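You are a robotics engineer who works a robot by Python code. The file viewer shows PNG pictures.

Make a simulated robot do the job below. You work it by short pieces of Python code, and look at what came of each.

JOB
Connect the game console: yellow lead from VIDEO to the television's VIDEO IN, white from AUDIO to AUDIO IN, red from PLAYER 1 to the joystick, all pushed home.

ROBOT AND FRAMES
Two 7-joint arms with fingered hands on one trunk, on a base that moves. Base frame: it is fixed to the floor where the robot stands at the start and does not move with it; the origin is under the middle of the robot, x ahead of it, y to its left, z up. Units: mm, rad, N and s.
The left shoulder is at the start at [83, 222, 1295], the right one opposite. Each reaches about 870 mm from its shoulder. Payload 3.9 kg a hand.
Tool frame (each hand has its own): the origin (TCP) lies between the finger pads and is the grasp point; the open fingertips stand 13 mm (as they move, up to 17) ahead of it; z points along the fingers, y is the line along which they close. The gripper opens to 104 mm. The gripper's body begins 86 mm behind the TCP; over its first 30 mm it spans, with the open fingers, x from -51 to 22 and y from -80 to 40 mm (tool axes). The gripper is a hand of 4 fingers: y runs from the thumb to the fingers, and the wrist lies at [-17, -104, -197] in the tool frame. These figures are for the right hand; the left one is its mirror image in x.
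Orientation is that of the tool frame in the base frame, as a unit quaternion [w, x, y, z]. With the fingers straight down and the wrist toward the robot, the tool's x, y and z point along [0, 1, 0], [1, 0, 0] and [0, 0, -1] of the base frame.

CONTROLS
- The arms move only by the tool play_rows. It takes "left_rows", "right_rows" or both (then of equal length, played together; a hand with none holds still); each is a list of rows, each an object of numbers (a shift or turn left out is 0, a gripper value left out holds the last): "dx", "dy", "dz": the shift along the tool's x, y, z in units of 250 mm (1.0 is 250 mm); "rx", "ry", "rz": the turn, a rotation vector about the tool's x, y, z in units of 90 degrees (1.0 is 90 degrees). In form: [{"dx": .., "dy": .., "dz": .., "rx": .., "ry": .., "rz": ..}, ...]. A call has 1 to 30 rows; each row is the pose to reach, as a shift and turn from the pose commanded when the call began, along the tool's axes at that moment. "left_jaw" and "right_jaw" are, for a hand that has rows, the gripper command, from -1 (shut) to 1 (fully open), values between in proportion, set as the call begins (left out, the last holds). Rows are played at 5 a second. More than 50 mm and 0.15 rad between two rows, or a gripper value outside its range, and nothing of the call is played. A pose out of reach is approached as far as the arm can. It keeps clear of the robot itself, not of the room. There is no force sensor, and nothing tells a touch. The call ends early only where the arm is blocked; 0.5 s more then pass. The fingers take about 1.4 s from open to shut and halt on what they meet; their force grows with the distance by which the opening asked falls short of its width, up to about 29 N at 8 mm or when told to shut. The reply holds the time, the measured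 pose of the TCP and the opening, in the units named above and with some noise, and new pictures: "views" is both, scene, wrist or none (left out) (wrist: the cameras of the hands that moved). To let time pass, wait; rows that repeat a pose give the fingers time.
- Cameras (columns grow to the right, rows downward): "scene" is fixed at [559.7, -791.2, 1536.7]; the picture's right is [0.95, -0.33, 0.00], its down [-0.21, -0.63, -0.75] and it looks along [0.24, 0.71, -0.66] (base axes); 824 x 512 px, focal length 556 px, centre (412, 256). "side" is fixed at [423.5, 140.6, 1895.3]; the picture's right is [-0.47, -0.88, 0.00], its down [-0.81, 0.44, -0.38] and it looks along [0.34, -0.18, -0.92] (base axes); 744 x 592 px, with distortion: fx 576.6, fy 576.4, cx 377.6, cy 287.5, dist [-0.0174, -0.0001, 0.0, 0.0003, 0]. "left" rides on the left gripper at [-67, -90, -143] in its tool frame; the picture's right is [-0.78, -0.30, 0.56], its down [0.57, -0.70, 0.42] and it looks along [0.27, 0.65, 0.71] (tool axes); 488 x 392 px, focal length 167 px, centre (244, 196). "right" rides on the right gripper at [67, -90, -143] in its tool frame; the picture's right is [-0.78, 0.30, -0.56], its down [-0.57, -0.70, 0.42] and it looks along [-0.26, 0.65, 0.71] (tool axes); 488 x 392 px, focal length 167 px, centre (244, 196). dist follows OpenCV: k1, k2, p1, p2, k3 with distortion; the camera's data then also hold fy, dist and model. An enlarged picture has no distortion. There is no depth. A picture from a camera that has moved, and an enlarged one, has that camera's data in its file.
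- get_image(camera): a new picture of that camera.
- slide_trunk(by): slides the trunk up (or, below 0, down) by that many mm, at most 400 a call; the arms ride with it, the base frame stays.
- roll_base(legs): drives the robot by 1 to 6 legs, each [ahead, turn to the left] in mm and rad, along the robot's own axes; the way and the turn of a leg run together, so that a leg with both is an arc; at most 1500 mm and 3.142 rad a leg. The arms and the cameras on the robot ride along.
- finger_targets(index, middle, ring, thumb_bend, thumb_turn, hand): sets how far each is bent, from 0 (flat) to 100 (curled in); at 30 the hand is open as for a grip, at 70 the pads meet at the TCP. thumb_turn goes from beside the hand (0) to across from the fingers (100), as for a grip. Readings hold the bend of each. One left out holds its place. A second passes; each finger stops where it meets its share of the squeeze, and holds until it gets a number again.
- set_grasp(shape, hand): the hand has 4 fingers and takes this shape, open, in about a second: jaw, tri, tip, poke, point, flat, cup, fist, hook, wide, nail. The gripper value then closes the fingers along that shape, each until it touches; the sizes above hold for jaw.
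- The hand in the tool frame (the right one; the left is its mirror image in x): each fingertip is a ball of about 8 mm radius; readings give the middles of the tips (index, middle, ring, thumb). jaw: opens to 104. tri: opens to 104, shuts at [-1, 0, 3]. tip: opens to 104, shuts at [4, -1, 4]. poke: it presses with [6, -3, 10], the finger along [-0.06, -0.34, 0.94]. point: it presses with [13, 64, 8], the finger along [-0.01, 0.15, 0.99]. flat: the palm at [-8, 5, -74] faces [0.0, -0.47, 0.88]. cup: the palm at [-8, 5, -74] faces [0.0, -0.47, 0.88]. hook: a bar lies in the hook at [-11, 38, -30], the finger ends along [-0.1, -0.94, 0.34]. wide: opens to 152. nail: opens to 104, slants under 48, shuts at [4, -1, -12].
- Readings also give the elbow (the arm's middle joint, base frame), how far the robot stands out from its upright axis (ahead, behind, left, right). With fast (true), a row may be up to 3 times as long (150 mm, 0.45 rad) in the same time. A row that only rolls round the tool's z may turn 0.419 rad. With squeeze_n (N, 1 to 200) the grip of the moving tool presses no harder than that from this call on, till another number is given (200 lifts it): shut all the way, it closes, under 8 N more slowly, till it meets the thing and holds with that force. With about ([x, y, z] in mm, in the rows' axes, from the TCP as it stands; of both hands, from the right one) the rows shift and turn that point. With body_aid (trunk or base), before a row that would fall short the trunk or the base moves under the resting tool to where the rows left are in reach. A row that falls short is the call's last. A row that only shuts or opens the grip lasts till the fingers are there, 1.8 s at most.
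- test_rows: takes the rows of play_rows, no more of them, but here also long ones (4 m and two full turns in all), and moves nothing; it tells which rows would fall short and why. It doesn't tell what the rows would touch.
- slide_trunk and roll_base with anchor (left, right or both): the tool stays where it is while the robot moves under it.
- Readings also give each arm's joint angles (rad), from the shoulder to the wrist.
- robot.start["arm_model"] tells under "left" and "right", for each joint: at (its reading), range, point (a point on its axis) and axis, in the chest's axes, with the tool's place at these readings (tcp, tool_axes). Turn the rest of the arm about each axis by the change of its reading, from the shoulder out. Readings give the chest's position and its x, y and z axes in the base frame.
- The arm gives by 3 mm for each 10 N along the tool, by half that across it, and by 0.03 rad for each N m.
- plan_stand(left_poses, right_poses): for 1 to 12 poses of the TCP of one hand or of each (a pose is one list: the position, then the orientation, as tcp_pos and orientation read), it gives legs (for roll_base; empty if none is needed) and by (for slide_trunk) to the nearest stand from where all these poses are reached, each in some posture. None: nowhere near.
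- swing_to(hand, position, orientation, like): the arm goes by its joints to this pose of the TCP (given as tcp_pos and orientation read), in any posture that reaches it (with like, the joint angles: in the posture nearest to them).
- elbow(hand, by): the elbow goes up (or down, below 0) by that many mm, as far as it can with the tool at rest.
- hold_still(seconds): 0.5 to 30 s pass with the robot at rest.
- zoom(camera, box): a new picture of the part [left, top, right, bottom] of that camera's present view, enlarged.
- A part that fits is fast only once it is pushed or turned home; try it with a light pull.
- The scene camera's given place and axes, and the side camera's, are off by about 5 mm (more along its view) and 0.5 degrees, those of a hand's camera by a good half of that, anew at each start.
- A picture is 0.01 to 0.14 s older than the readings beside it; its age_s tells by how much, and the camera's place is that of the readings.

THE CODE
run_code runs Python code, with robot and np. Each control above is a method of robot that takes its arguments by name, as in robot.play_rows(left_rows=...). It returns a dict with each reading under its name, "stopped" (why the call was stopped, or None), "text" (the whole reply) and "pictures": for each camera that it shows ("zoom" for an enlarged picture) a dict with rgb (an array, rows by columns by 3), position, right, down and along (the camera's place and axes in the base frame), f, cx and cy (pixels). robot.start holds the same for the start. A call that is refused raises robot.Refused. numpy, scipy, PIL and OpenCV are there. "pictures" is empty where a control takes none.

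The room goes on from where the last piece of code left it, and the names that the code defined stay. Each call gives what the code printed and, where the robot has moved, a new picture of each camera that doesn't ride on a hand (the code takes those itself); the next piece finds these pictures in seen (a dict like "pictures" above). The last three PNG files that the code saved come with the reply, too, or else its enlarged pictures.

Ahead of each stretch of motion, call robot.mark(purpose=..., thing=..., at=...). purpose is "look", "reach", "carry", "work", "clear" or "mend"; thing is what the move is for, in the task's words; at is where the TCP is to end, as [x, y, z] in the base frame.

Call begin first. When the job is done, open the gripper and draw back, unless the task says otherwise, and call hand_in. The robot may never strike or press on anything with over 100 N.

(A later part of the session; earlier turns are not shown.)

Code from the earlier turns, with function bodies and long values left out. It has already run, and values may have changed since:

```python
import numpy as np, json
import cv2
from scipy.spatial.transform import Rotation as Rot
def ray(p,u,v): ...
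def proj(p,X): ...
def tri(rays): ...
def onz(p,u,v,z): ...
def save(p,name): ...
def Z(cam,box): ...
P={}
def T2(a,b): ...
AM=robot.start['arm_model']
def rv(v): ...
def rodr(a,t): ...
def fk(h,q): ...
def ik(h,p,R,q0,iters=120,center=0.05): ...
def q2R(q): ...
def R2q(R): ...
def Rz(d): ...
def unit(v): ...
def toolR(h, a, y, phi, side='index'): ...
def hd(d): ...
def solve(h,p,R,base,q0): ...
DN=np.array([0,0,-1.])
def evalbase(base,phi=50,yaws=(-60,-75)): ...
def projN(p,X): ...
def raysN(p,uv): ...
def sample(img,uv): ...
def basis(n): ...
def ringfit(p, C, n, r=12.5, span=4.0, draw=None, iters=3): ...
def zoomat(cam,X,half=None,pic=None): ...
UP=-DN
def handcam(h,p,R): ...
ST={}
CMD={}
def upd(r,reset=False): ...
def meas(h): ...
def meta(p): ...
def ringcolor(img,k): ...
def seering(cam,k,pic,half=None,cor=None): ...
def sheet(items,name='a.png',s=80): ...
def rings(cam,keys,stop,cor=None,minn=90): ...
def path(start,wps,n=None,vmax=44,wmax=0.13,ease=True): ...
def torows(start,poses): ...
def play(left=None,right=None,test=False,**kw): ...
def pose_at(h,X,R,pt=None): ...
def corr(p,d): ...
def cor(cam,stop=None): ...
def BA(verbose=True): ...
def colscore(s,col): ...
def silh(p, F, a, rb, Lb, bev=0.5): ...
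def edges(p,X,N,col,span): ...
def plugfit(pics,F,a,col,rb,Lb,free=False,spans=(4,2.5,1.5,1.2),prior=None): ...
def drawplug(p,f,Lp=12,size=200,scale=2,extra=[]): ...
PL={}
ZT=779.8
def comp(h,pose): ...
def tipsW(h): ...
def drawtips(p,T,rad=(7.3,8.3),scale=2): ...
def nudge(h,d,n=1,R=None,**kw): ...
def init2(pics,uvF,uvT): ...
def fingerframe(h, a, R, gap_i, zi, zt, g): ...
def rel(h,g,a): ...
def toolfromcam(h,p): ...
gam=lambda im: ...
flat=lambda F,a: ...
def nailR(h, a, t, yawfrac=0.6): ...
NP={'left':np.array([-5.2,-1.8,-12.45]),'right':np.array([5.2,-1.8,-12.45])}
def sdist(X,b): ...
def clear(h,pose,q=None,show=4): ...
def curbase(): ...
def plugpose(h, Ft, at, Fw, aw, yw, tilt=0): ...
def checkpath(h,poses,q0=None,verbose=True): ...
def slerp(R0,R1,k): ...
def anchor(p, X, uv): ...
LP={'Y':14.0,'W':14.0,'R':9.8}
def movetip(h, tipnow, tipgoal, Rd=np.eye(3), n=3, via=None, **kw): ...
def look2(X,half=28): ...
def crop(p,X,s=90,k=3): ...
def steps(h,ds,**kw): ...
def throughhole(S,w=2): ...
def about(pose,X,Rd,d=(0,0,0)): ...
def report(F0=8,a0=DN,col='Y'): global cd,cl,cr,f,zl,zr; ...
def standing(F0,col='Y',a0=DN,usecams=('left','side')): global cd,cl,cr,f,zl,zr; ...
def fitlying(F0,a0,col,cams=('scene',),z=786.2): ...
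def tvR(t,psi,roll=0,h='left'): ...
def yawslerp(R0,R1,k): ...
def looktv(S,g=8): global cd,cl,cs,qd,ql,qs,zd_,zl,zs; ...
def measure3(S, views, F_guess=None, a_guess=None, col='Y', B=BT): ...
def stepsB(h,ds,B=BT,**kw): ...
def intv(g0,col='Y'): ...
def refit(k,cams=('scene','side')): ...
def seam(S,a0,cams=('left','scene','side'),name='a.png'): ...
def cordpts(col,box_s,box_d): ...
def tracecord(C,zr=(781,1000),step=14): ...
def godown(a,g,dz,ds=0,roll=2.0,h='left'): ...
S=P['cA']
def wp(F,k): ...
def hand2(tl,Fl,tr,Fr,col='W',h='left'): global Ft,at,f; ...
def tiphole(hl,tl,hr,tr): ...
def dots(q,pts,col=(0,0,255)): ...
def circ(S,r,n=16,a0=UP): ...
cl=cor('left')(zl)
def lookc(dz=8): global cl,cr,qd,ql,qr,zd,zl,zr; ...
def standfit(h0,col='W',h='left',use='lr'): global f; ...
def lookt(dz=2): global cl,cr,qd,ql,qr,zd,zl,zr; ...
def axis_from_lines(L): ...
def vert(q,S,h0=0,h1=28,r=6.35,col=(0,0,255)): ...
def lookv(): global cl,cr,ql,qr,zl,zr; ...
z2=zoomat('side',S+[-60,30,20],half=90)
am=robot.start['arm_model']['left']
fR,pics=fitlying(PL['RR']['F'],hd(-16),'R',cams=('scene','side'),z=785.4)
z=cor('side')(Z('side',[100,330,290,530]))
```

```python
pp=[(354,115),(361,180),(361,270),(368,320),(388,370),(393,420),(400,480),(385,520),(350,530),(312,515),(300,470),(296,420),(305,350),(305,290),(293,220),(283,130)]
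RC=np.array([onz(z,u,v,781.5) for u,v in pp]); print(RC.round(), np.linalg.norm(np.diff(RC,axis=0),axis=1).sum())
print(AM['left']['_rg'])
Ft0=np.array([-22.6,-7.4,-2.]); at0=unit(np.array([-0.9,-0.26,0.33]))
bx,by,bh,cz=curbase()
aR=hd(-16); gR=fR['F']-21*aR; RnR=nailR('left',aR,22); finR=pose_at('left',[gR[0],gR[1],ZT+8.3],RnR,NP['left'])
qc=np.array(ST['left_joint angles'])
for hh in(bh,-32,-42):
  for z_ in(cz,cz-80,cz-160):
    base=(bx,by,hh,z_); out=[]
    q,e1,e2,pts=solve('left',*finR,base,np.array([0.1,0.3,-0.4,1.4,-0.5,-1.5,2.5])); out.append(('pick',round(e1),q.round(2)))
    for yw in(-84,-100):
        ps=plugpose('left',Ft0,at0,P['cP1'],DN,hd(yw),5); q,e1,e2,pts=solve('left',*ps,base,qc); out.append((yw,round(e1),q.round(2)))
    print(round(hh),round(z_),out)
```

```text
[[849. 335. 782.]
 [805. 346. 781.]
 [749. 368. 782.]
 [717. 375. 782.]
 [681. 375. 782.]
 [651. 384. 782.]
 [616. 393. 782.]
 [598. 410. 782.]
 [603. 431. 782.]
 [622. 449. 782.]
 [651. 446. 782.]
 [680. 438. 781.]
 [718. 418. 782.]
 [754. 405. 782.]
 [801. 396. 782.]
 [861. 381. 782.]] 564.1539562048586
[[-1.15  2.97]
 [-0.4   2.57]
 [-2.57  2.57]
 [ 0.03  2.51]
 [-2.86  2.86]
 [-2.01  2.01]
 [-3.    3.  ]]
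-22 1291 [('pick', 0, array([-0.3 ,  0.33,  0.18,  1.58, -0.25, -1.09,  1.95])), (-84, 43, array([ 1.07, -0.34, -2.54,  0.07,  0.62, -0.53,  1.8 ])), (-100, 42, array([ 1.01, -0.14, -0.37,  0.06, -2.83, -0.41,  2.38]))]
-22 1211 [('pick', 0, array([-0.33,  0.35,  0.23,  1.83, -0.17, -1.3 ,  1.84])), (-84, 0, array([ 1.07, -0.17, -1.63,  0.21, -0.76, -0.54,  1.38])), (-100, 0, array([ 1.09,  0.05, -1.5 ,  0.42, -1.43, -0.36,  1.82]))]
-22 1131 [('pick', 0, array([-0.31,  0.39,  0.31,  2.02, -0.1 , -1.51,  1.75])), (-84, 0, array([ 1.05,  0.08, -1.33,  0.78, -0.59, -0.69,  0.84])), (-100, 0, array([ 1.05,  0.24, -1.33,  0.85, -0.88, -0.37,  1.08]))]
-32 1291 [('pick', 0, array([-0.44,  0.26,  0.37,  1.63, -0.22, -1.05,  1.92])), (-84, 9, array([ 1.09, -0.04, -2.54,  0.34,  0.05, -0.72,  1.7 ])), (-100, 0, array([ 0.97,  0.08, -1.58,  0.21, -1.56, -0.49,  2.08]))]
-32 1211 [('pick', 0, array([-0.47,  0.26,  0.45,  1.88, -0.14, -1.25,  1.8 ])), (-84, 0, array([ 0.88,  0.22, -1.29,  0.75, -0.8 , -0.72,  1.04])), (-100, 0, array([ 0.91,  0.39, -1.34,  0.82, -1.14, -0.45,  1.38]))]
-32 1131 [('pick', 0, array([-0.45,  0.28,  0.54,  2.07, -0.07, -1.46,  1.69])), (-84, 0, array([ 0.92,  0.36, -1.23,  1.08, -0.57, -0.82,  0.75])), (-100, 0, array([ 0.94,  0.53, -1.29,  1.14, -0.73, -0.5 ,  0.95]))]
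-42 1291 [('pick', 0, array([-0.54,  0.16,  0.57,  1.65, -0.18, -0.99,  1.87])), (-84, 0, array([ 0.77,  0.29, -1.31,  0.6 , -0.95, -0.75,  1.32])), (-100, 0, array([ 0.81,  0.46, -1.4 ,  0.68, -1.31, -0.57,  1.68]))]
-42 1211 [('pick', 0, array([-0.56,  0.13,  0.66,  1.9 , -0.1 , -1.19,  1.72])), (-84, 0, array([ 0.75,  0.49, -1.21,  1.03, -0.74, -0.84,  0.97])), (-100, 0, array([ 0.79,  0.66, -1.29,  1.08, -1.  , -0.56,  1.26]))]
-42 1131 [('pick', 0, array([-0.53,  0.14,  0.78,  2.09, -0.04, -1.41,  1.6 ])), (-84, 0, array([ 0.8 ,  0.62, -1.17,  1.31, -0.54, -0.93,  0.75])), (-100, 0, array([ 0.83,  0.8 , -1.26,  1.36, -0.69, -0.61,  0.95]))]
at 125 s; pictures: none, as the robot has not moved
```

```python
c=CMD['left']; cR=CMD['right']; print(cR[0])
Rmid=nailR('left',hd(-85),22)
hovR=(finR[0]+[0,0,4.5],RnR)
back=hd(186)
wA=(c[0]+back*38+[0,-2,6],c[1])
WL=[wA,(c[0]+back*95+[0,-14,45],c[1]),(np.array([790,-250,965.]),slerp(c[1],Rmid,0.3)),(np.array([720,-90,1000.]),slerp(c[1],Rmid,0.8)),(np.array([760,170,1000.]),slerp(Rmid,RnR,0.35)),(hovR[0]+[0,0,205],RnR)]
psL=path(c,WL,vmax=47,wmax=0.14); print(len(psL)); checkpath('left',psL)
psR=path(cR,[(cR[0]+[-14,-120,160],cR[1])],n=12)
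print(play(left=psL[:30],right=psR,test=True))
```

```text
[ 897.83 -572.54  886.16]
35
[ 951. -266.  849.] [ 0.7   0.41 -1.37  0.95 -1.18 -0.74  1.33] 0.0 [(10, 'thIP', 'console'), (11, 'iDIP', 'yplug')]
[ 931. -270.  854.] [ 0.62  0.41 -1.29  1.03 -1.21 -0.75  1.23] 0.0 [(19, 'thIP', 'console'), (25, 'cam', 'table')]
[ 909. -278.  866.] [ 0.56  0.4  -1.23  1.12 -1.2  -0.76  1.1 ] 0.0 [(36, 'cam', 'table'), (41, 'thIP', 'console')]
[ 887. -286.  883.] [ 0.51  0.39 -1.19  1.22 -1.17 -0.78  0.97] 0.0 [(54, 'cam', 'table'), (68, 'thIP', 'console')]
[ 870. -287.  898.] [ 0.46  0.39 -1.15  1.32 -1.14 -0.8   0.88] 0.0 [(69, 'cam', 'table'), (87, 'thIP', 'tv')]
[ 853. -285.  911.] [ 0.41  0.38 -1.12  1.41 -1.11 -0.84  0.8 ] 0.0 [(86, 'cam', 'ball'), (86, 'cam', 'table')]
[ 838. -280.  925.] [ 0.36  0.37 -1.1   1.5  -1.07 -0.89  0.76] 0.0 [(78, 'cam', 'ball'), (96, 'cam', 'joy')]
[ 823. -274.  938.] [ 0.31  0.35 -1.07  1.58 -1.02 -0.96  0.73] 0.0 [(78, 'cam', 'ball'), (104, 'thIP', 'tv')]
[ 809. -266.  950.] [ 0.25  0.32 -1.04  1.66 -0.99 -1.03  0.73] 0.0 [(86, 'cam', 'ball'), (112, 'thIP', 'tv')]
[ 797. -256.  960.] [ 0.2   0.29 -1.01  1.74 -0.95 -1.1   0.73] 0.0 [(100, 'cam', 'ball'), (116, 'rDIP', 'tv')]
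[ 786. -247.  967.] [ 0.15  0.26 -0.99  1.8  -0.93 -1.16  0.75] 0.0 [(110, 'rPIP', 'tv'), (113, 'rDIP', 'tv')]
[ 775. -235.  973.] [ 0.1   0.23 -0.96  1.87 -0.9  -1.21  0.78] 0.0 [(103, 'rPIP', 'tv'), (112, 'rDIP', 'tv')]
[ 764. -221.  979.] [ 0.04  0.2  -0.94  1.95 -0.87 -1.26  0.79] 0.0 [(97, 'rPIP', 'tv'), (112, 'mPIP', 'tv')]
[ 753. -205.  985.] [-0.03  0.18 -0.91  2.03 -0.85 -1.3   0.81] 0.0 [(94, 'rPIP', 'tv'), (106, 'mPIP', 'tv')]
[ 743. -187.  990.] [-0.1   0.17 -0.89  2.11 -0.83 -1.33  0.82] 0.0 [(97, 'rPIP', 'tv'), (103, 'mPIP', 'tv')]
[ 734. -166.  994.] [-0.17  0.16 -0.86  2.19 -0.8  -1.35  0.84] 0.0 [(103, 'rPIP', 'tv'), (104, 'mPIP', 'tv')]
[ 727. -144.  997.] [-0.24  0.15 -0.83  2.27 -0.77 -1.37  0.86] 0.0 [(109, 'iDIP', 'tv'), (110, 'iPIP', 'tv')]
[ 722. -120.  999.] [-0.31  0.15 -0.8   2.35 -0.74 -1.38  0.88] 0.0 [(112, 'iPIP', 'tv'), (113, 'iDIP', 'tv')]
[ 720.  -95. 1000.] [-0.38  0.15 -0.75  2.42 -0.69 -1.39  0.91] 0.0 [(113, 'iPIP', 'tv'), (115, 'iDIP', 'tv')]
[ 721.  -64. 1000.] [-0.45  0.15 -0.67  2.48 -0.63 -1.39  0.93] 0.0 [(112, 'iPIP', 'tv'), (115, 'iDIP', 'tv')]
[ 725.  -25. 1000.] [-0.57  0.03 -0.56  2.48 -0.58 -1.34  0.84] 26.2 [(109, 'iPIP', 'tv'), (113, 'iDIP', 'tv')]
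[ 730.   18. 1000.] [-0.64 -0.07 -0.43  2.48 -0.48 -1.33  0.76] 52.8 [(106, 'iPIP', 'tv'), (110, 'iDIP', 'tv')]
[ 737.   63. 1000.] [-0.64 -0.13 -0.26  2.48 -0.35 -1.36  0.72] 71.5 [(102, 'iPIP', 'tv'), (106, 'iDIP', 'tv')]
[ 745.  106. 1000.] [-0.61 -0.14 -0.08  2.48 -0.22 -1.41  0.74] 76.4 [(105, 'iPIP', 'tv'), (106, 'iDIP', 'tv')]
[ 753.  144. 1000.] [-0.56 -0.11  0.08  2.48 -0.12 -1.46  0.8 ] 68.4 [(119, 'iDIP', 'tv'), (123, 'iPIP', 'tv')]
[ 761.  175. 1000.] [-0.51 -0.06  0.19  2.48 -0.06 -1.49  0.88] 53.6 [(137, 'iDIP', 'tv'), (145, 'iPIP', 'tv')]
[771. 201. 999.] [-0.48 -0.01  0.27  2.48 -0.04 -1.51  0.98] 34.9 [(157, 'iDIP', 'tv'), (165, 'thIP', 'tv')]
[781. 225. 998.] [-0.46  0.07  0.32  2.48 -0.02 -1.53  1.1 ] 13.5 [(166, 'thIP', 'tv'), (176, 'iDIP', 'tv')]
[793. 247. 996.] [-0.44  0.14  0.35  2.46 -0.02 -1.54  1.2 ] 0.0 [(168, 'thIP', 'tv'), (179, 'thMP', 'tv')]
[805. 266. 994.] [-0.39  0.15  0.38  2.4  -0.05 -1.56  1.26] 0.0 [(172, 'thIP', 'tv'), (181, 'thMP', 'tv')]
[818. 283. 992.] [-0.34  0.17  0.4   2.33 -0.08 -1.58  1.31] 0.0 [(176, 'thIP', 'tv'), (185, 'thMP', 'tv')]
[830. 298. 990.] [-0.27  0.17  0.43  2.27 -0.14 -1.59  1.34] 0.0 [(181, 'thIP', 'tv'), (188, 'fore', 'table')]
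[842. 311. 988.] [-0.2   0.15  0.47  2.2  -0.19 -1.6   1.36] 0.0 [(181, 'fore', 'table'), (187, 'thIP', 'tv')]
[853. 321. 986.] [-0.13  0.14  0.5   2.13 -0.26 -1.61  1.37] 0.0 [(177, 'fore', 'table'), (192, 'thIP', 'tv')]
[863. 330. 984.] [-0.05  0.11  0.54  2.07 -0.32 -1.6   1.37] 0.0 [(175, 'fore', 'table'), (198, 'thIP', 'tv')]
left hand would fall short: row 21, 22, 23, 24, 25, 26, 27, 28, 29, 30 (row 21: the arm would meet the robot's body; short by 33.0 mm and 0.087 rad; another posture of the arm reaches the last pose; with body_aid the robot looks for a place from which the rows are in reach)
left fingertips at the last pose, as now bent (base frame): [[813.0, 271.0, 1006.0], [778.0, 282.0, 1044.0], [760.0, 289.0, 1043.0], [795.0, 255.0, 1007.0]]
right fingertips at the last pose, as now bent (base frame): [[933.0, -665.0, 1072.0], [941.0, -686.0, 1072.0], [947.0, -710.0, 1075.0], [838.0, -709.0, 1014.0]]
at 125 s; pictures: scene, side
```

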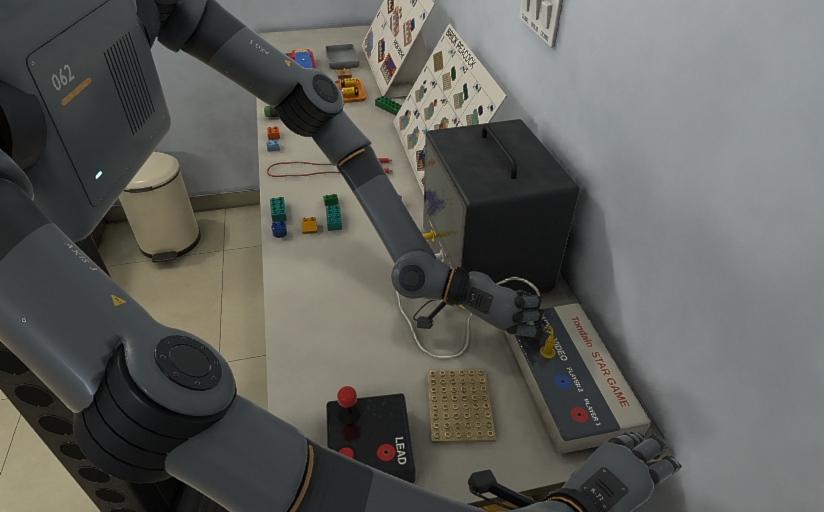

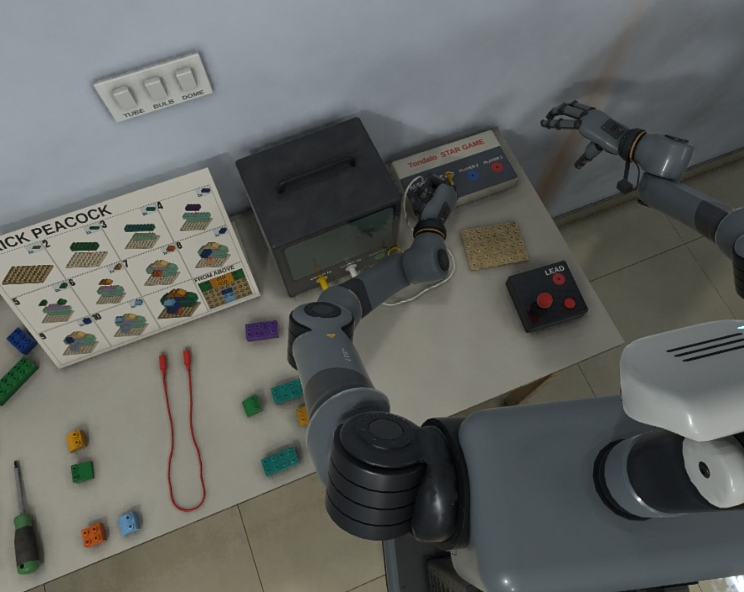

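```python
from scipy.optimize import least_squares
def fkW(h,q,base):
    bx,by,bh,cz=base; B=Rz(bh); c_=np.array([bx,by,cz]); pp,RR,pts,axs=fk(h,q); return B@pp+c_,B@RR,pts@B.T+c_
def opttraj(h,Xs,base,q0,R0,R1,qend,wup=0.6,upw=None):
    m=AM[h]; lo,hi=m['_rg'][:,0].copy(),m['_rg'][:,1].copy(); lo[1]=0.1; hi[3]=2.35; lo[3]=0.4; lo[5],hi[5]=-1.6,1.6; lo[0]=-0.7
    N=len(Xs); Q0=np.linspace(q0,qend,N)
    upw=np.ones(N) if upw is None else upw
    def res(x):
        Q=x.reshape(N,7); out=[]
        for i,(q,X) in enumerate(zip(Q,Xs)):
            p,R,pts=fkW(h,q,base); out.append((p+R@NP[h]-X)/8)
            out.append(np.maximum(0,np.r_[lo+0.1-q,q-hi+0.1])*12)
            out.append([wup*upw[i]*(1-(R@at0)[2])])
            if i==0: out.append(Rot.from_matrix(R@R0.T).as_rotvec()*30)
            if i==N-1: out.append(Rot.from_matrix(R@R1.T).as_rotvec()*30)
        out.append(np.diff(Q,axis=0).ravel()*1.5); out.append(np.diff(Q,2,axis=0).ravel()*1.5)
        return np.concatenate(out)
    s=least_squares(res,Q0.ravel(),max_nfev=60); Q=s.x.reshape(N,7); poses=[]
    for q,X in zip(Q,Xs):
        p,R,pts=fkW(h,q,base); poses.append((np.array(X,float)-R@NP[h],R))
        print(np.array(X).round(),'e',round(np.linalg.norm(p+R@NP[h]-X)),q.round(2),'pin',(R@at0).round(1),'fing',R[:,2].round(1),'wr',pts[5].round(),'el',pts[3].round())
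    print('cost',s.cost); return poses,Q
XS=np.array([[864,330,826],[860,345,1000],[850,365,1200],[845,375,1380],[835,350,1460],[800,200,1460],[760,50,1460],[700,-90,1450],[665,-190,1360],[690,-290,1190],[790,-380,1030],[900,-435,930],[941,-444,880]],float)
pcP,RcP=plugpose('left',Ft0,at0,P['cP1'],DN,hd(-90),5)
upw=np.array([0,0.3,0.7,1,1,1,1,1,0.7,0.3,0,0,0])
import time; t0=time.time()
for z_ in(cz-160,):
    base=(bx,by,bh,z_)
    posesH,QH=opttraj('left',XS,base,np.array([-0.31,0.39,0.31,2.02,-0.1,-1.51,1.75]),RnR,RcP,np.array([1.05,0.12,-1.33,0.8,-0.7,-0.6,0.9]),upw=upw)
print(time.time()-t0)
```

```text
[864. 330. 826.] e 2 [-0.15  0.19  0.47  2.06 -0.25 -1.57  1.48] pin [ 0.9 -0.4  0.1] fing [ 0.4 -0.1 -0.9] wr [763. 255. 994.] el [454. 193. 849.]
[ 860.  345. 1000.] e 2 [-0.08  0.19  0.44  2.27 -0.67 -1.52  1.8 ] pin [ 0.9 -0.2  0.5] fing [ 0.8  0.2 -0.6] wr [ 726.  205. 1083.] el [474. 186. 849.]
[ 850.  365. 1200.] e 2 [ 0.3   0.29  0.55  2.25 -0.93 -1.43  2.17] pin [0.3 0.  0.9] fing [0.9 0.4 0. ] wr [ 730.  193. 1191.] el [589. 166. 880.]
[ 845.  375. 1380.] e 7 [ 0.84  0.38  0.61  1.97 -1.19 -1.23  2.56] pin [-0.3  0.1  0.9] fing [0.7 0.5 0.5] wr [ 764.  182. 1316.] el [708. 113. 985.]
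[ 835.  350. 1460.] e 63 [ 1.66  0.11 -1.81  4.14 -2.5  -1.07  2.96] pin [ 0.5  0.8 -0.3] fing [0.1 0.7 0.8] wr [ 690.  256. 1250.] el [ 690.  -72. 1145.]
[ 800.  200. 1460.] e 51 [ 1.27  0.05 -2.21  3.94 -2.51 -1.23  2.94] pin [0.4 0.9 0.1] fing [0.2 0.2 1. ] wr [ 642.  215. 1253.] el [ 679.  -41. 1025.]
[ 760.   50. 1460.] e 5 [ 0.91  0.42 -0.2   2.14 -1.39 -1.41  2.49] pin [-0.5 -0.2  0.8] fing [0.6 0.  0.8] wr [ 661.  -61. 1302.] el [ 716.   92. 1001.]
[ 700.  -90. 1450.] e 1 [ 0.94  0.57 -0.49  2.2  -1.39 -1.24  2.06] pin [-0.4 -0.8  0.5] fing [ 0.6 -0.3  0.7] wr [ 621. -105. 1255.] el [ 726.  120. 1019.]
[ 665. -190. 1360.] e 0 [ 0.9   0.63 -0.8   2.26 -1.44 -1.17  1.64] pin [-0.2 -1.   0. ] fing [ 0.7 -0.4  0.5] wr [ 585. -131. 1173.] el [ 721.  137. 1010.]
[ 690. -290. 1190.] e 1 [ 0.79  0.62 -1.1   2.17 -1.33 -1.07  1.3 ] pin [-0.  -0.9 -0.5] fing [ 0.8 -0.5  0.2] wr [ 577. -157. 1071.] el [700. 149. 977.]
[ 790. -380. 1030.] e 0 [ 0.84  0.51 -1.21  1.75 -1.07 -0.91  1.05] pin [ 0.  -0.5 -0.9] fing [ 0.9 -0.4 -0.1] wr [ 648. -226.  997.] el [699. 112. 971.]
[ 900. -435.  930.] e 1 [ 0.99  0.32 -1.25  1.24 -0.76 -0.72  0.87] pin [-0.  -0.2 -1. ] fing [ 0.9 -0.2 -0.3] wr [ 742. -296.  963.] el [700.  44. 988.]
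[ 941. -444.  880.] e 0 [ 1.06  0.2  -1.29  0.98 -0.53 -0.63  0.71] pin [-0.1  0.  -1. ] fing [ 0.9 -0.1 -0.4] wr [ 781. -323.  949.] el [691.   6. 998.]
cost 600.7394139041535
20.51817798614502
at 125 s; pictures: none, as the robot has not moved
```

```python
c=CMD['left']; cR=CMD['right']
wA=(c[0]+back*38+[0,-1,6],c[1])
WL=[wA,(c[0]+back*95+[0,-14,42],c[1]),(np.array([785,-250,935.]),slerp(c[1],Rmid,0.3)),(np.array([730,-150,920.]),slerp(c[1],Rmid,0.8))]
psL=path(c,WL,vmax=47,wmax=0.14); print(len(psL))
psR=path(cR,[(cR[0]+[-330,-25,75],cR[1])],n=len(psL)-2)
print(play(left=psL,right=psR,test=True))
q=qc
for p_ in psL: q,e1,e2,pts=solve('left',*p_,curbase(),q); print(p_[0].round(),round(e1),clear('left',p_,pts,2))
print({k:v for k,v in ST.items() if not k.startswith('left') and not k.startswith('right')})
for hh in(5,12):
    q,e1,e2,pts=solve('left',*finR,(bx,by,hh,cz),np.array([0.1,0.3,-0.4,1.4,-0.5,-1.5,2.5])); print(hh,e1,q)
```

```text
21
every row is in reach
left fingertips at the last pose, as now bent (base frame): [[737.0, -158.0, 932.0], [719.0, -131.0, 973.0], [716.0, -111.0, 976.0], [715.0, -150.0, 929.0]]
right fingertips at the last pose, as now bent (base frame): [[617.0, -571.0, 987.0], [625.0, -592.0, 987.0], [631.0, -615.0, 990.0], [521.0, -614.0, 929.0]]
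[ 952. -266.  849.] 0 [(10, 'thIP', 'console'), (11, 'iDIP', 'yplug')]
[ 930. -269.  854.] 0 [(19, 'thIP', 'console'), (25, 'cam', 'table')]
[ 907. -278.  867.] 0 [(37, 'cam', 'table'), (43, 'thIP', 'console')]
[ 884. -287.  884.] 0 [(55, 'cam', 'table'), (71, 'thIP', 'console')]
[ 865. -287.  896.] 0 [(68, 'cam', 'table'), (86, 'cam', 'joy')]
[ 846. -283.  907.] 0 [(82, 'cam', 'ball'), (84, 'cam', 'table')]
[ 828. -277.  917.] 0 [(74, 'cam', 'ball'), (91, 'cam', 'joy')]
[ 812. -269.  926.] 0 [(74, 'cam', 'ball'), (98, 'stalk', 'ball')]
[ 797. -260.  932.] 0 [(79, 'cam', 'ball'), (108, 'stalk', 'ball')]
[ 786. -251.  935.] 0 [(87, 'cam', 'ball'), (117, 'rPIP', 'tv')]
[ 777. -242.  935.] 0 [(97, 'cam', 'ball'), (109, 'rPIP', 'tv')]
[ 768. -233.  935.] 0 [(103, 'rPIP', 'tv'), (110, 'cam', 'ball')]
[ 759. -223.  935.] 0 [(99, 'rPIP', 'tv'), (115, 'mPIP', 'tv')]
[ 752. -213.  934.] 0 [(96, 'rPIP', 'tv'), (110, 'mPIP', 'tv')]
[ 745. -203.  933.] 0 [(96, 'rPIP', 'tv'), (107, 'mPIP', 'tv')]
[ 740. -193.  931.] 0 [(97, 'rPIP', 'tv'), (104, 'mPIP', 'tv')]
[ 736. -183.  929.] 0 [(99, 'rPIP', 'tv'), (103, 'mPIP', 'tv')]
[ 733. -174.  927.] 0 [(102, 'mPIP', 'tv'), (102, 'rPIP', 'tv')]
[ 731. -165.  925.] 0 [(101, 'iPIP', 'tv'), (102, 'mPIP', 'tv')]
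[ 730. -157.  922.] 0 [(98, 'iPIP', 'tv'), (103, 'mPIP', 'tv')]
[ 730. -150.  920.] 0 [(96, 'iPIP', 'tv'), (102, 'iDIP', 'tv')]
{'stopped': None, 'time': 125.5, 'trunk travel left (down, up)': [-744.0, 196.0], 'robot x, y, heading': [301.2, -60.2, -0.383], 'stands out': [823.0, 238.0, 353.0, 443.0], 'chest position': [299.3, -57.5, 1291.4], 'chest axes': [[0.928, -0.3725, -0.001], [0.3725, 0.928, 0.0001], [0.0009, -0.0005, 1.0]], 'arm_model': {'left': {'at': [0.6723, 1.15838, -0.70476, 2.35131, 0.75206, -1.48475, 1.18106], 'range': [[-1.15192, 2.96706], [-0.40143, 2.56563], [-2.56563, 2.56563], [0.03491, 2.51327], [-2.86234, 2.86234], [-2.00713, 2.00713], [-3.00197, 3.00197]], 'point': [[69.8, 153.6, 0.1], [82.6, 221.8, 4.3], [117.9, 297.6, -18.6], [227.2, 461.7, -73.4], [293.3, 370.6, -62.4], [420.8, 180.4, 8.8], [453.9, 180.4, -35.1]], 'axis': [[0.0, -0.9554, -0.2955], [0.7823, -0.184, 0.5952], [-0.4072, -0.8741, 0.2649], [-0.1476, -0.2232, -0.9635], [-0.354, 0.9216, -0.1593], [-0.7387, -0.38, -0.5568], [-0.6019, 0.0, 0.7985]], 'slides': [False, False, False, False, False, False, False], 'tcp': [525.3, 163.6, -187.7], 'tool_axes': [[0.0, 1.0, 0.0], [1.0, 0.0, 0.0002], [0.0002, 0.0, -1.0]], '_ax': array([[ 0.  , -0.96, -0.3 ],
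       [ 0.78, -0.18,  0.6 ],
       [-0.41, -0.87,  0.26],
       [-0.15, -0.22, -0.96],
       [-0.35,  0.92, -0.16],
       [-0.74, -0.38, -0.56],
       [-0.6 ,  0.  ,  0.8 ]]), '_pt': array([[ 69.8, 153.6,   0.1],
       [ 82.6, 221.8,   4.3],
       [117.9, 297.6, -18.6],
       [227.2, 461.7, -73.4],
       [293.3, 370.6, -62.4],
       [420.8, 180.4,   8.8],
       [453.9, 180.4, -35.1]]), '_rg': array([[-1.15,  2.97],
       [-0.4 ,  2.57],
       [-2.57,  2.57],
       [ 0.03,  2.51],
       [-2.86,  2.86],
       [-2.01,  2.01],
       [-3.  ,  3.  ]])}, 'right': {'at': [0.68836, 1.9806, -1.06971, 2.50909, 0.80006, -0.71244, 1.28474], 'range': [[-1.15192, 2.96706], [-0.40143, 2.56563], [-2.56563, 2.56563], [0.03491, 2.51327], [-2.86234, 2.86234], [-2.00713, 2.00713], [-3.00197, 3.00197]], 'point': [[69.8, -153.5, 0.1], [82.9, -221.6, 4.6], [76.8, -301.8, 37.1], [90.3, -495.0, 103.3], [177.0, -447.7, 48.3], [363.9, -319.7, -30.4], [397.0, -319.7, -74.3]], 'axis': [[0.0, -0.9553, 0.2956], [-0.7721, -0.1878, -0.6071], [-0.0697, -0.9246, 0.3746], [0.3738, 0.324, 0.8691], [0.603, 0.6271, -0.4931], [0.766, -0.2825, 0.5774], [0.6019, 0.0, -0.7985]], 'slides': [False, False, False, False, False, False, False], 'tcp': [468.4, -302.9, -227.0], 'tool_axes': [[0.0003, 1.0, 0.0002], [1.0, -0.0003, 0.0002], [0.0002, 0.0002, -1.0]], '_ax': array([[ 0.  , -0.96,  0.3 ],
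       [-0.77, -0.19, -0.61],
       [-0.07, -0.92,  0.37],
       [ 0.37,  0.32,  0.87],
       [ 0.6 ,  0.63, -0.49],
       [ 0.77, -0.28,  0.58],
       [ 0.6 ,  0.  , -0.8 ]]), '_pt': array([[  69.8, -153.5,    0.1],
       [  82.9, -221.6,    4.6],
       [  76.8, -301.8,   37.1],
       [  90.3, -495. ,  103.3],
       [ 177. , -447.7,   48.3],
       [ 363.9, -319.7,  -30.4],
       [ 397. , -319.7,  -74.3]]), '_rg': array([[-1.15,  2.97],
       [-0.4 ,  2.57],
       [-2.57,  2.57],
       [ 0.03,  2.51],
       [-2.86,  2.86],
       [-2.01,  2.01],
       [-3.  ,  3.  ]])}}}
5 5.72417117387964e-06 [ 0.17  0.28 -0.28  1.28 -0.32 -1.12  1.96]
12 7.633772379048389e-06 [ 0.3   0.23 -0.41  1.15 -0.31 -1.1   1.98]
at 125 s; pictures: scene, side
```

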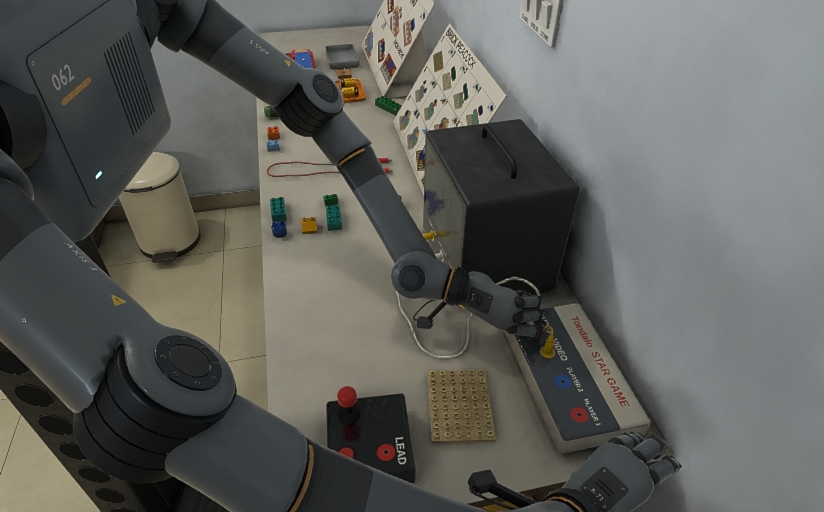

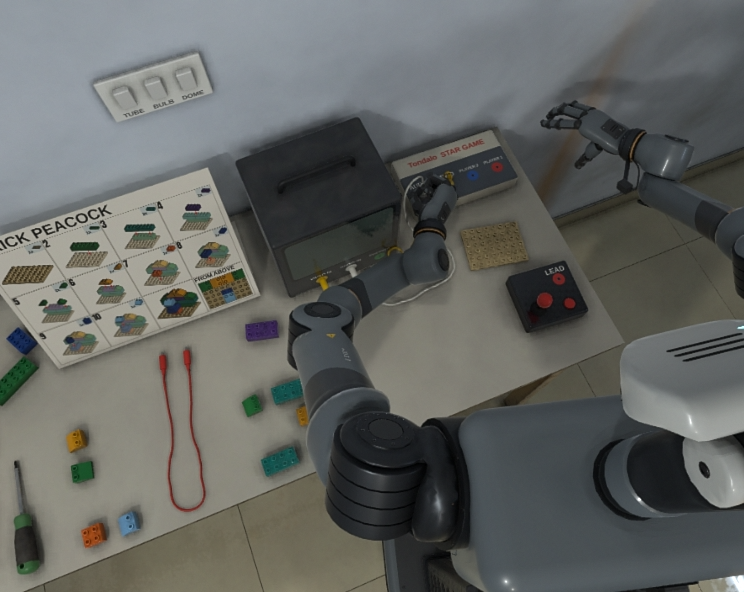

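```python
robot.mark(purpose='clear',thing='white plug in AUDIO',at=WL[-1][0].tolist())
r=play(left=[c],left_jaw=-0.6,squeeze_n=5)
r=play(left=psL[:5])
z2=zoomat('scene',S+[-80,30,20],half=110); save(gam(z2['rgb']),'b.png')
z2=zoomat('right',S+[0,-30,20],half=50); save(cv2.resize(gam(z2['rgb']),None,fx=2,fy=2,interpolation=cv2.INTER_CUBIC),'a.png')
```

```text
left t 126.8 rows 1 pos [ 971.1 -262.5  847.5] err [-0.53  1.04  0.8 ] rot err [ 0.18 -0.27 -0.05] w 23.3 q [0.799, 0.408, -1.527, 0.862, -1.107, -0.763, 1.447]
left t 128.3 rows 5 pos [ 865.1 -290.7  894.2] err [ 0.49 -3.9  -1.55] rot err [-0.04 -0.09  0.26] w 21.5 q [0.695, 0.466, -1.473, 1.335, -0.911, -0.998, 1.018]
at 128 s; pictures: scene, side, b.png, a.png
```

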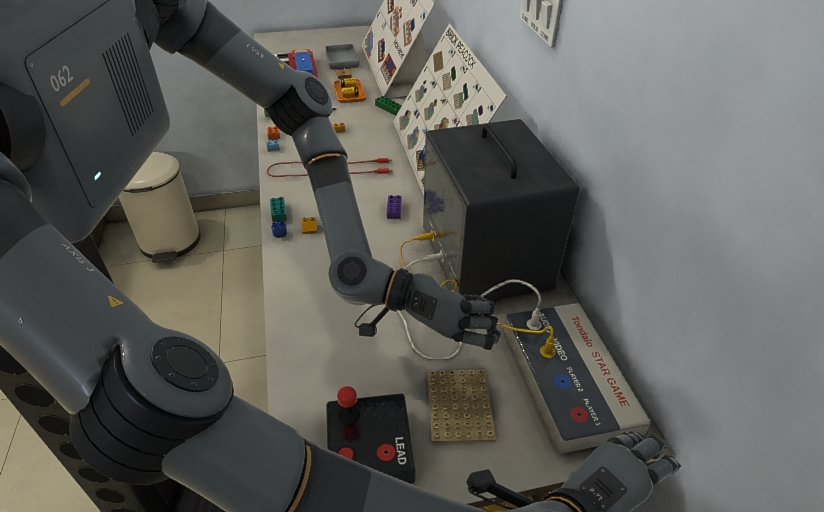

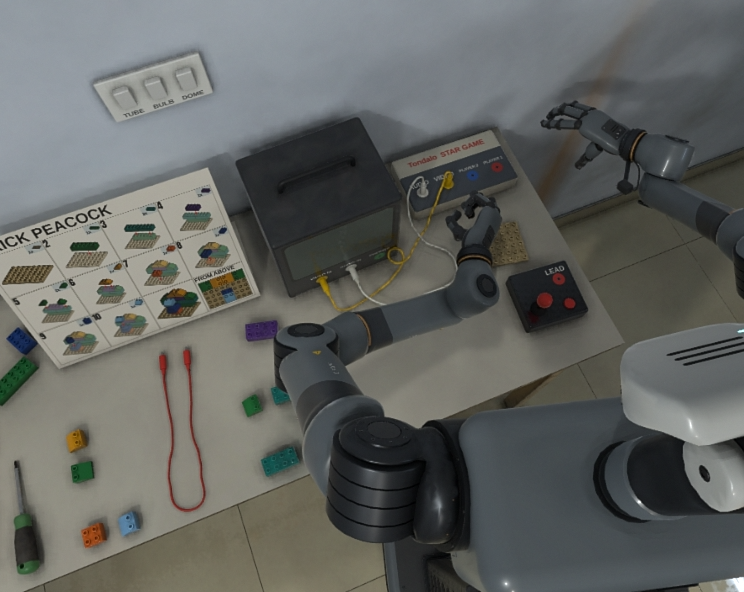

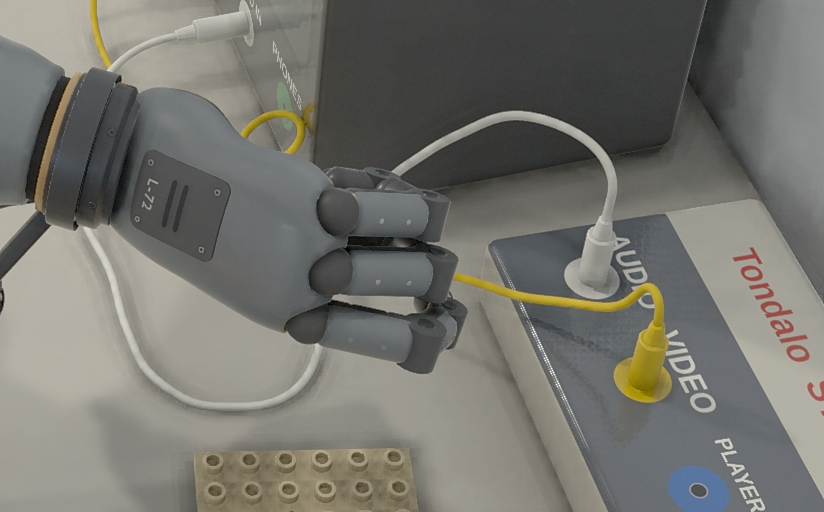

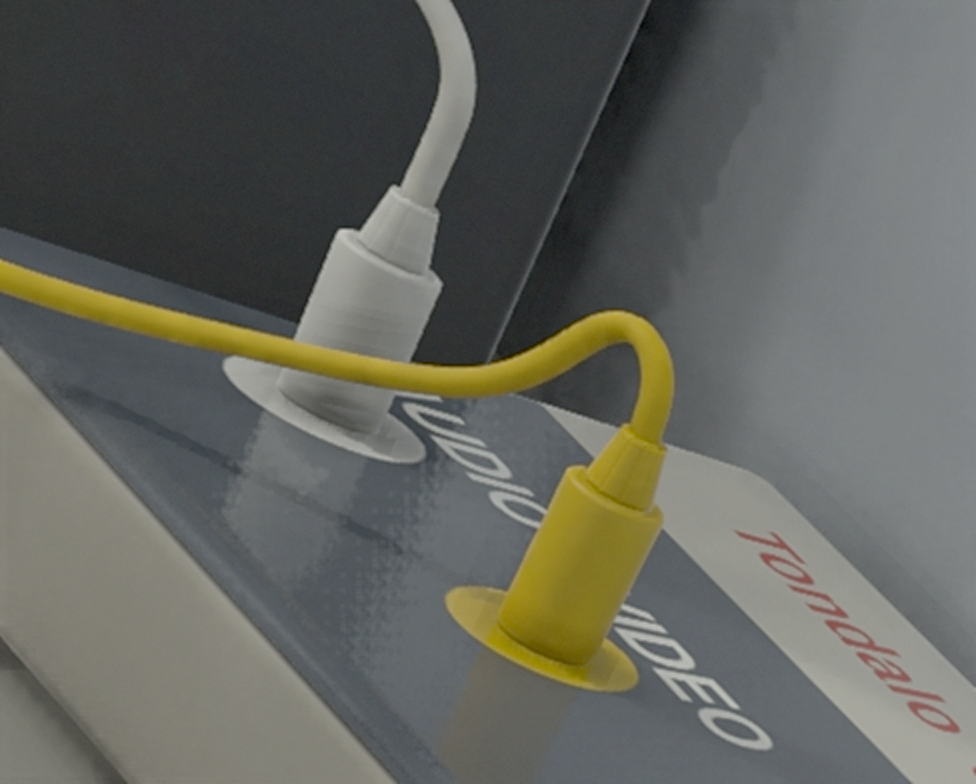

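```python
seam(P['cA'],UP,cams=('right','scene','side'),name='a.png')
robot.mark(purpose='reach',thing='red lead, console end',at=hovR[0].tolist())
rest=psL[5:]; psR=path(CMD['right'],[(cR[0]+[-330,-25,75],cR[1])],n=len(rest))
r=play(left=rest,right=psR)
print(ST['left_elbow'],ST['right_elbow'],ST['stands out'])
r=robot.roll_base(legs=[[0,float(np.radians(27))]]); upd(r,True); print(r['stopped'],ST['robot x, y, heading'],meas('left')[0],meas('right')[0])
```

```text
left t 131.9 rows 16 pos [ 731.1 -152.2  920.4] err [ 1.1 -2.2  0.4] rot err [-0.04 -0.02  0.1 ] w 21.5 q [0.003, 0.496, -0.979, 2.143, -0.52, -1.461, 1.503]
right t 131.9 rows 16 pos [ 569.2 -597.9  958.8] err [ 1.37 -0.36 -2.36] rot err [ 0.07 -0.13  0.38] w 103.7 q [0.202, 1.84, -1.189, 1.911, 0.817, 0.702, 0.391]
[505.2, 227.6, 1026.7] [193.8, -563.6, 1347.5] [527.0, 238.0, 412.0, 594.0]
None [296.0, -52.2, 0.085] [727.1  51.7 920.2] [ 784.3 -418.1  959.9]
at 134 s; pictures: scene, side, a.png
```

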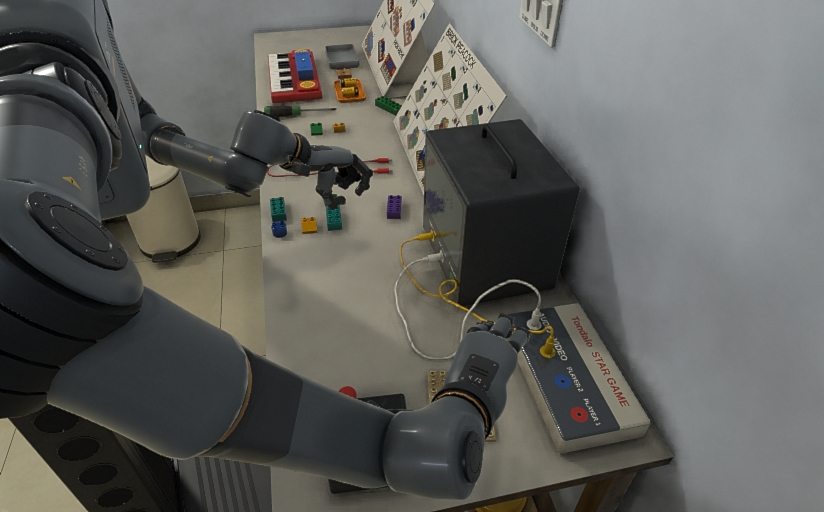

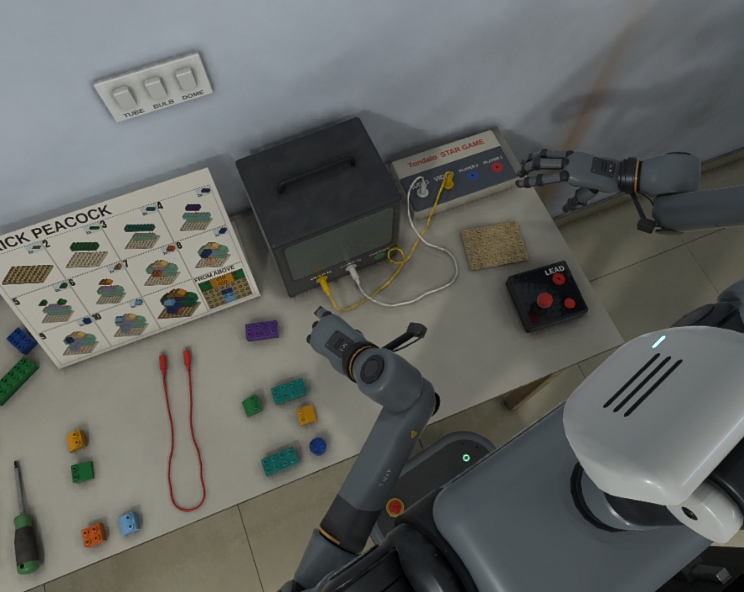

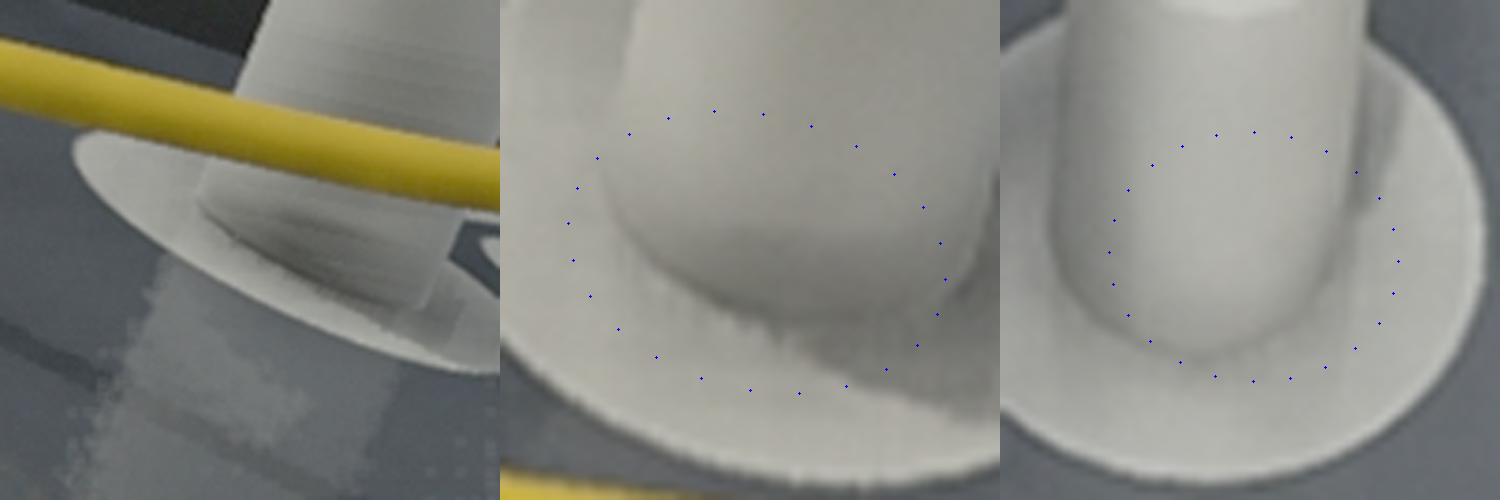

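```python
P0={k:v.copy() for k,v in P.items()}
for k in('cP1','cP2','cV','cA'):
    try: refit(k)
    except Exception as e: print(k,e)
    print(k,P[k]-P0[k])
```

```text
cP1 moved [ 0.27  1.86 -0.11] [0.01, 0.01]
cP1 [0. 0. 0.]
cP2 moved [0.81 1.7  0.07] [0.02, 0.02]
cP2 [0. 0. 0.]
cV moved [ 1.46  1.63 -0.03] [0.0, 0.0]
cV [0. 0. 0.]
cA moved [ 2.15  1.54 -0.01] [0.03, 0.03]
cA [0. 0. 0.]
at 134 s; pictures: 746_zoom.png, 748_zoom.png, 750_zoom.png
```

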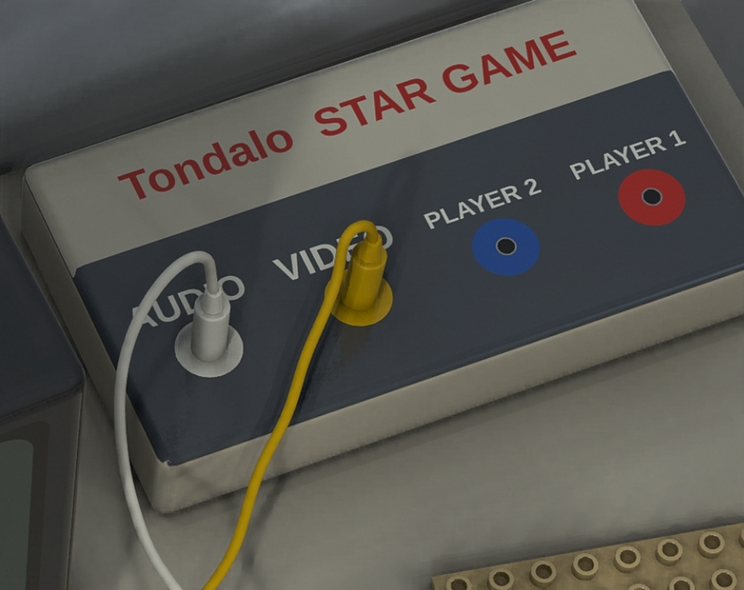

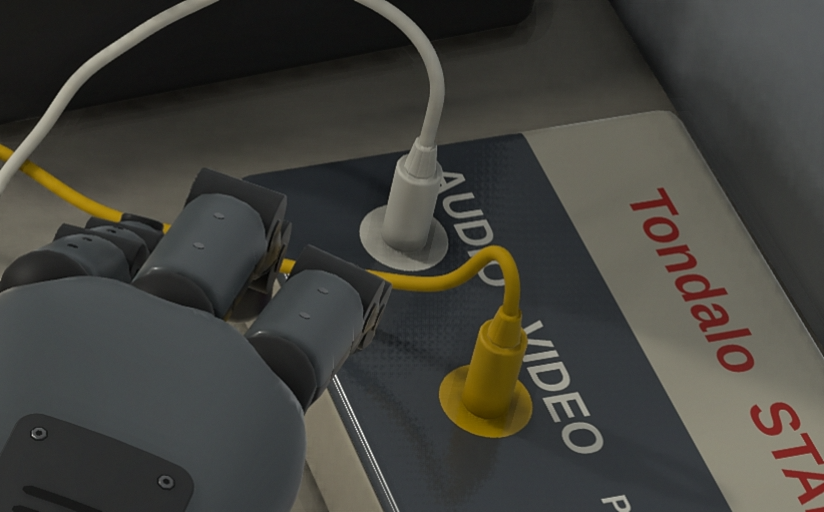

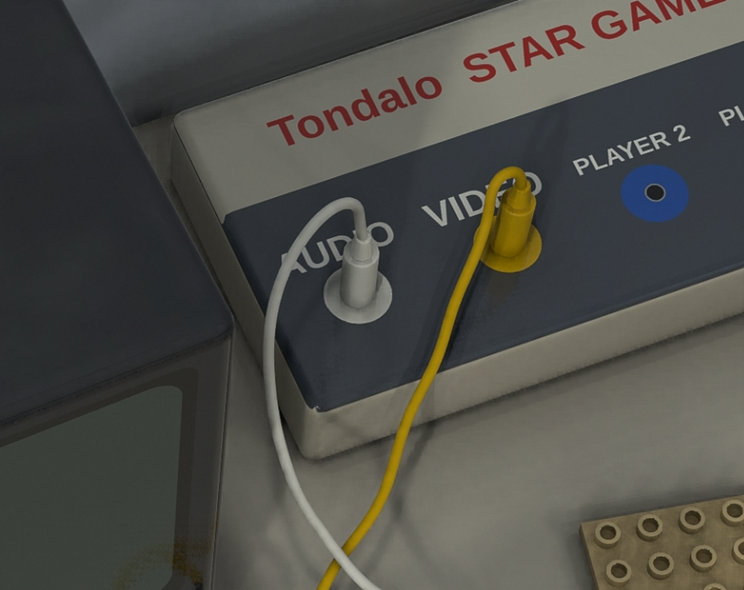

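```python
for k in('cP1','cP2','cV','cA','joy'): 
    try: P[k]=refit(k)
    except Exception as e: print(k,e)
seam(P['cA'],UP,cams=('scene','side'),name='a.png'); seam(P['cV'],UP,cams=('scene','side'),name='b.png')
fR,pics=fitlying(fR['F'],hd(-16),'R',cams=('scene','side'),z=785.4)
aR=hd(np.degrees(np.arctan2(fR['a'][1],fR['a'][0]))); gR=fR['F']-21.5*aR; RnR=nailR('left',aR,22); sR=np.cross(UP,aR)
finR=pose_at('left',[gR[0],gR[1],ZT+8.3],RnR,NP['left']); hovR=(finR[0]-sR*1.0+[0,0,6],RnR)
c=CMD['left']
ps=path(c,[(np.array([815,255,880.]),slerp(c[1],RnR,0.8)),(hovR[0]+[-2,-2,35],RnR),hovR]); print(len(ps)); print(play(left=ps,test=True))
q=np.array(ST['left_joint angles'])
for p_ in ps: q,e1,e2,pts=solve('left',*p_,curbase(),q); print(p_[0].round(),round(e1),clear('left',p_,pts,2))
```

```text
cP1 moved [ 0.27  1.86 -0.11] [0.01, 0.01]
cP2 moved [0.81 1.7  0.07] [0.02, 0.02]
cV moved [ 1.46  1.63 -0.03] [0.0, 0.0]
cA moved [ 2.15  1.54 -0.01] [0.03, 0.03]
joy moved [ 26.24 -13.89 -24.15] [20.54, 20.54]
plug [883.72 323.84 785.38] -16.0 [50, 50] 100
11
every row is in reach
left fingertips at the last pose, as now bent (base frame): [[869.0, 349.0, 793.0], [835.0, 334.0, 820.0], [814.0, 332.0, 820.0], [855.0, 313.0, 795.0]]
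[733.  71. 920.] 0 [(112, 'iPIP', 'tv'), (114, 'iDIP', 'tv')]
[742.  97. 918.] 0 [(109, 'iPIP', 'tv'), (110, 'iDIP', 'tv')]
[754. 126. 914.] 0 [(113, 'iDIP', 'tv'), (115, 'iPIP', 'tv')]
[767. 158. 909.] 0 [(126, 'iDIP', 'tv'), (130, 'thIP', 'table')]
[783. 191. 901.] 0 [(123, 'thIP', 'table'), (130, 'iDIP', 'table')]
[799. 224. 891.] 0 [(113, 'cam', 'tv'), (115, 'thIP', 'table')]
[816. 256. 879.] 0 [(106, 'thIP', 'table'), (106, 'iDIP', 'table')]
[837. 292. 860.] 0 [(86, 'iDIP', 'table'), (88, 'thIP', 'table')]
[855. 320. 833.] 0 [(58, 'iDIP', 'table'), (61, 'rPIP', 'table')]
[861. 328. 807.] 0 [(31, 'iDIP', 'table'), (35, 'rPIP', 'table')]
[863. 329. 780.] 0 [(5, 'iDIP', 'table'), (8, 'rPIP', 'table')]
at 134 s; pictures: scene, side, a.png, b.png
```

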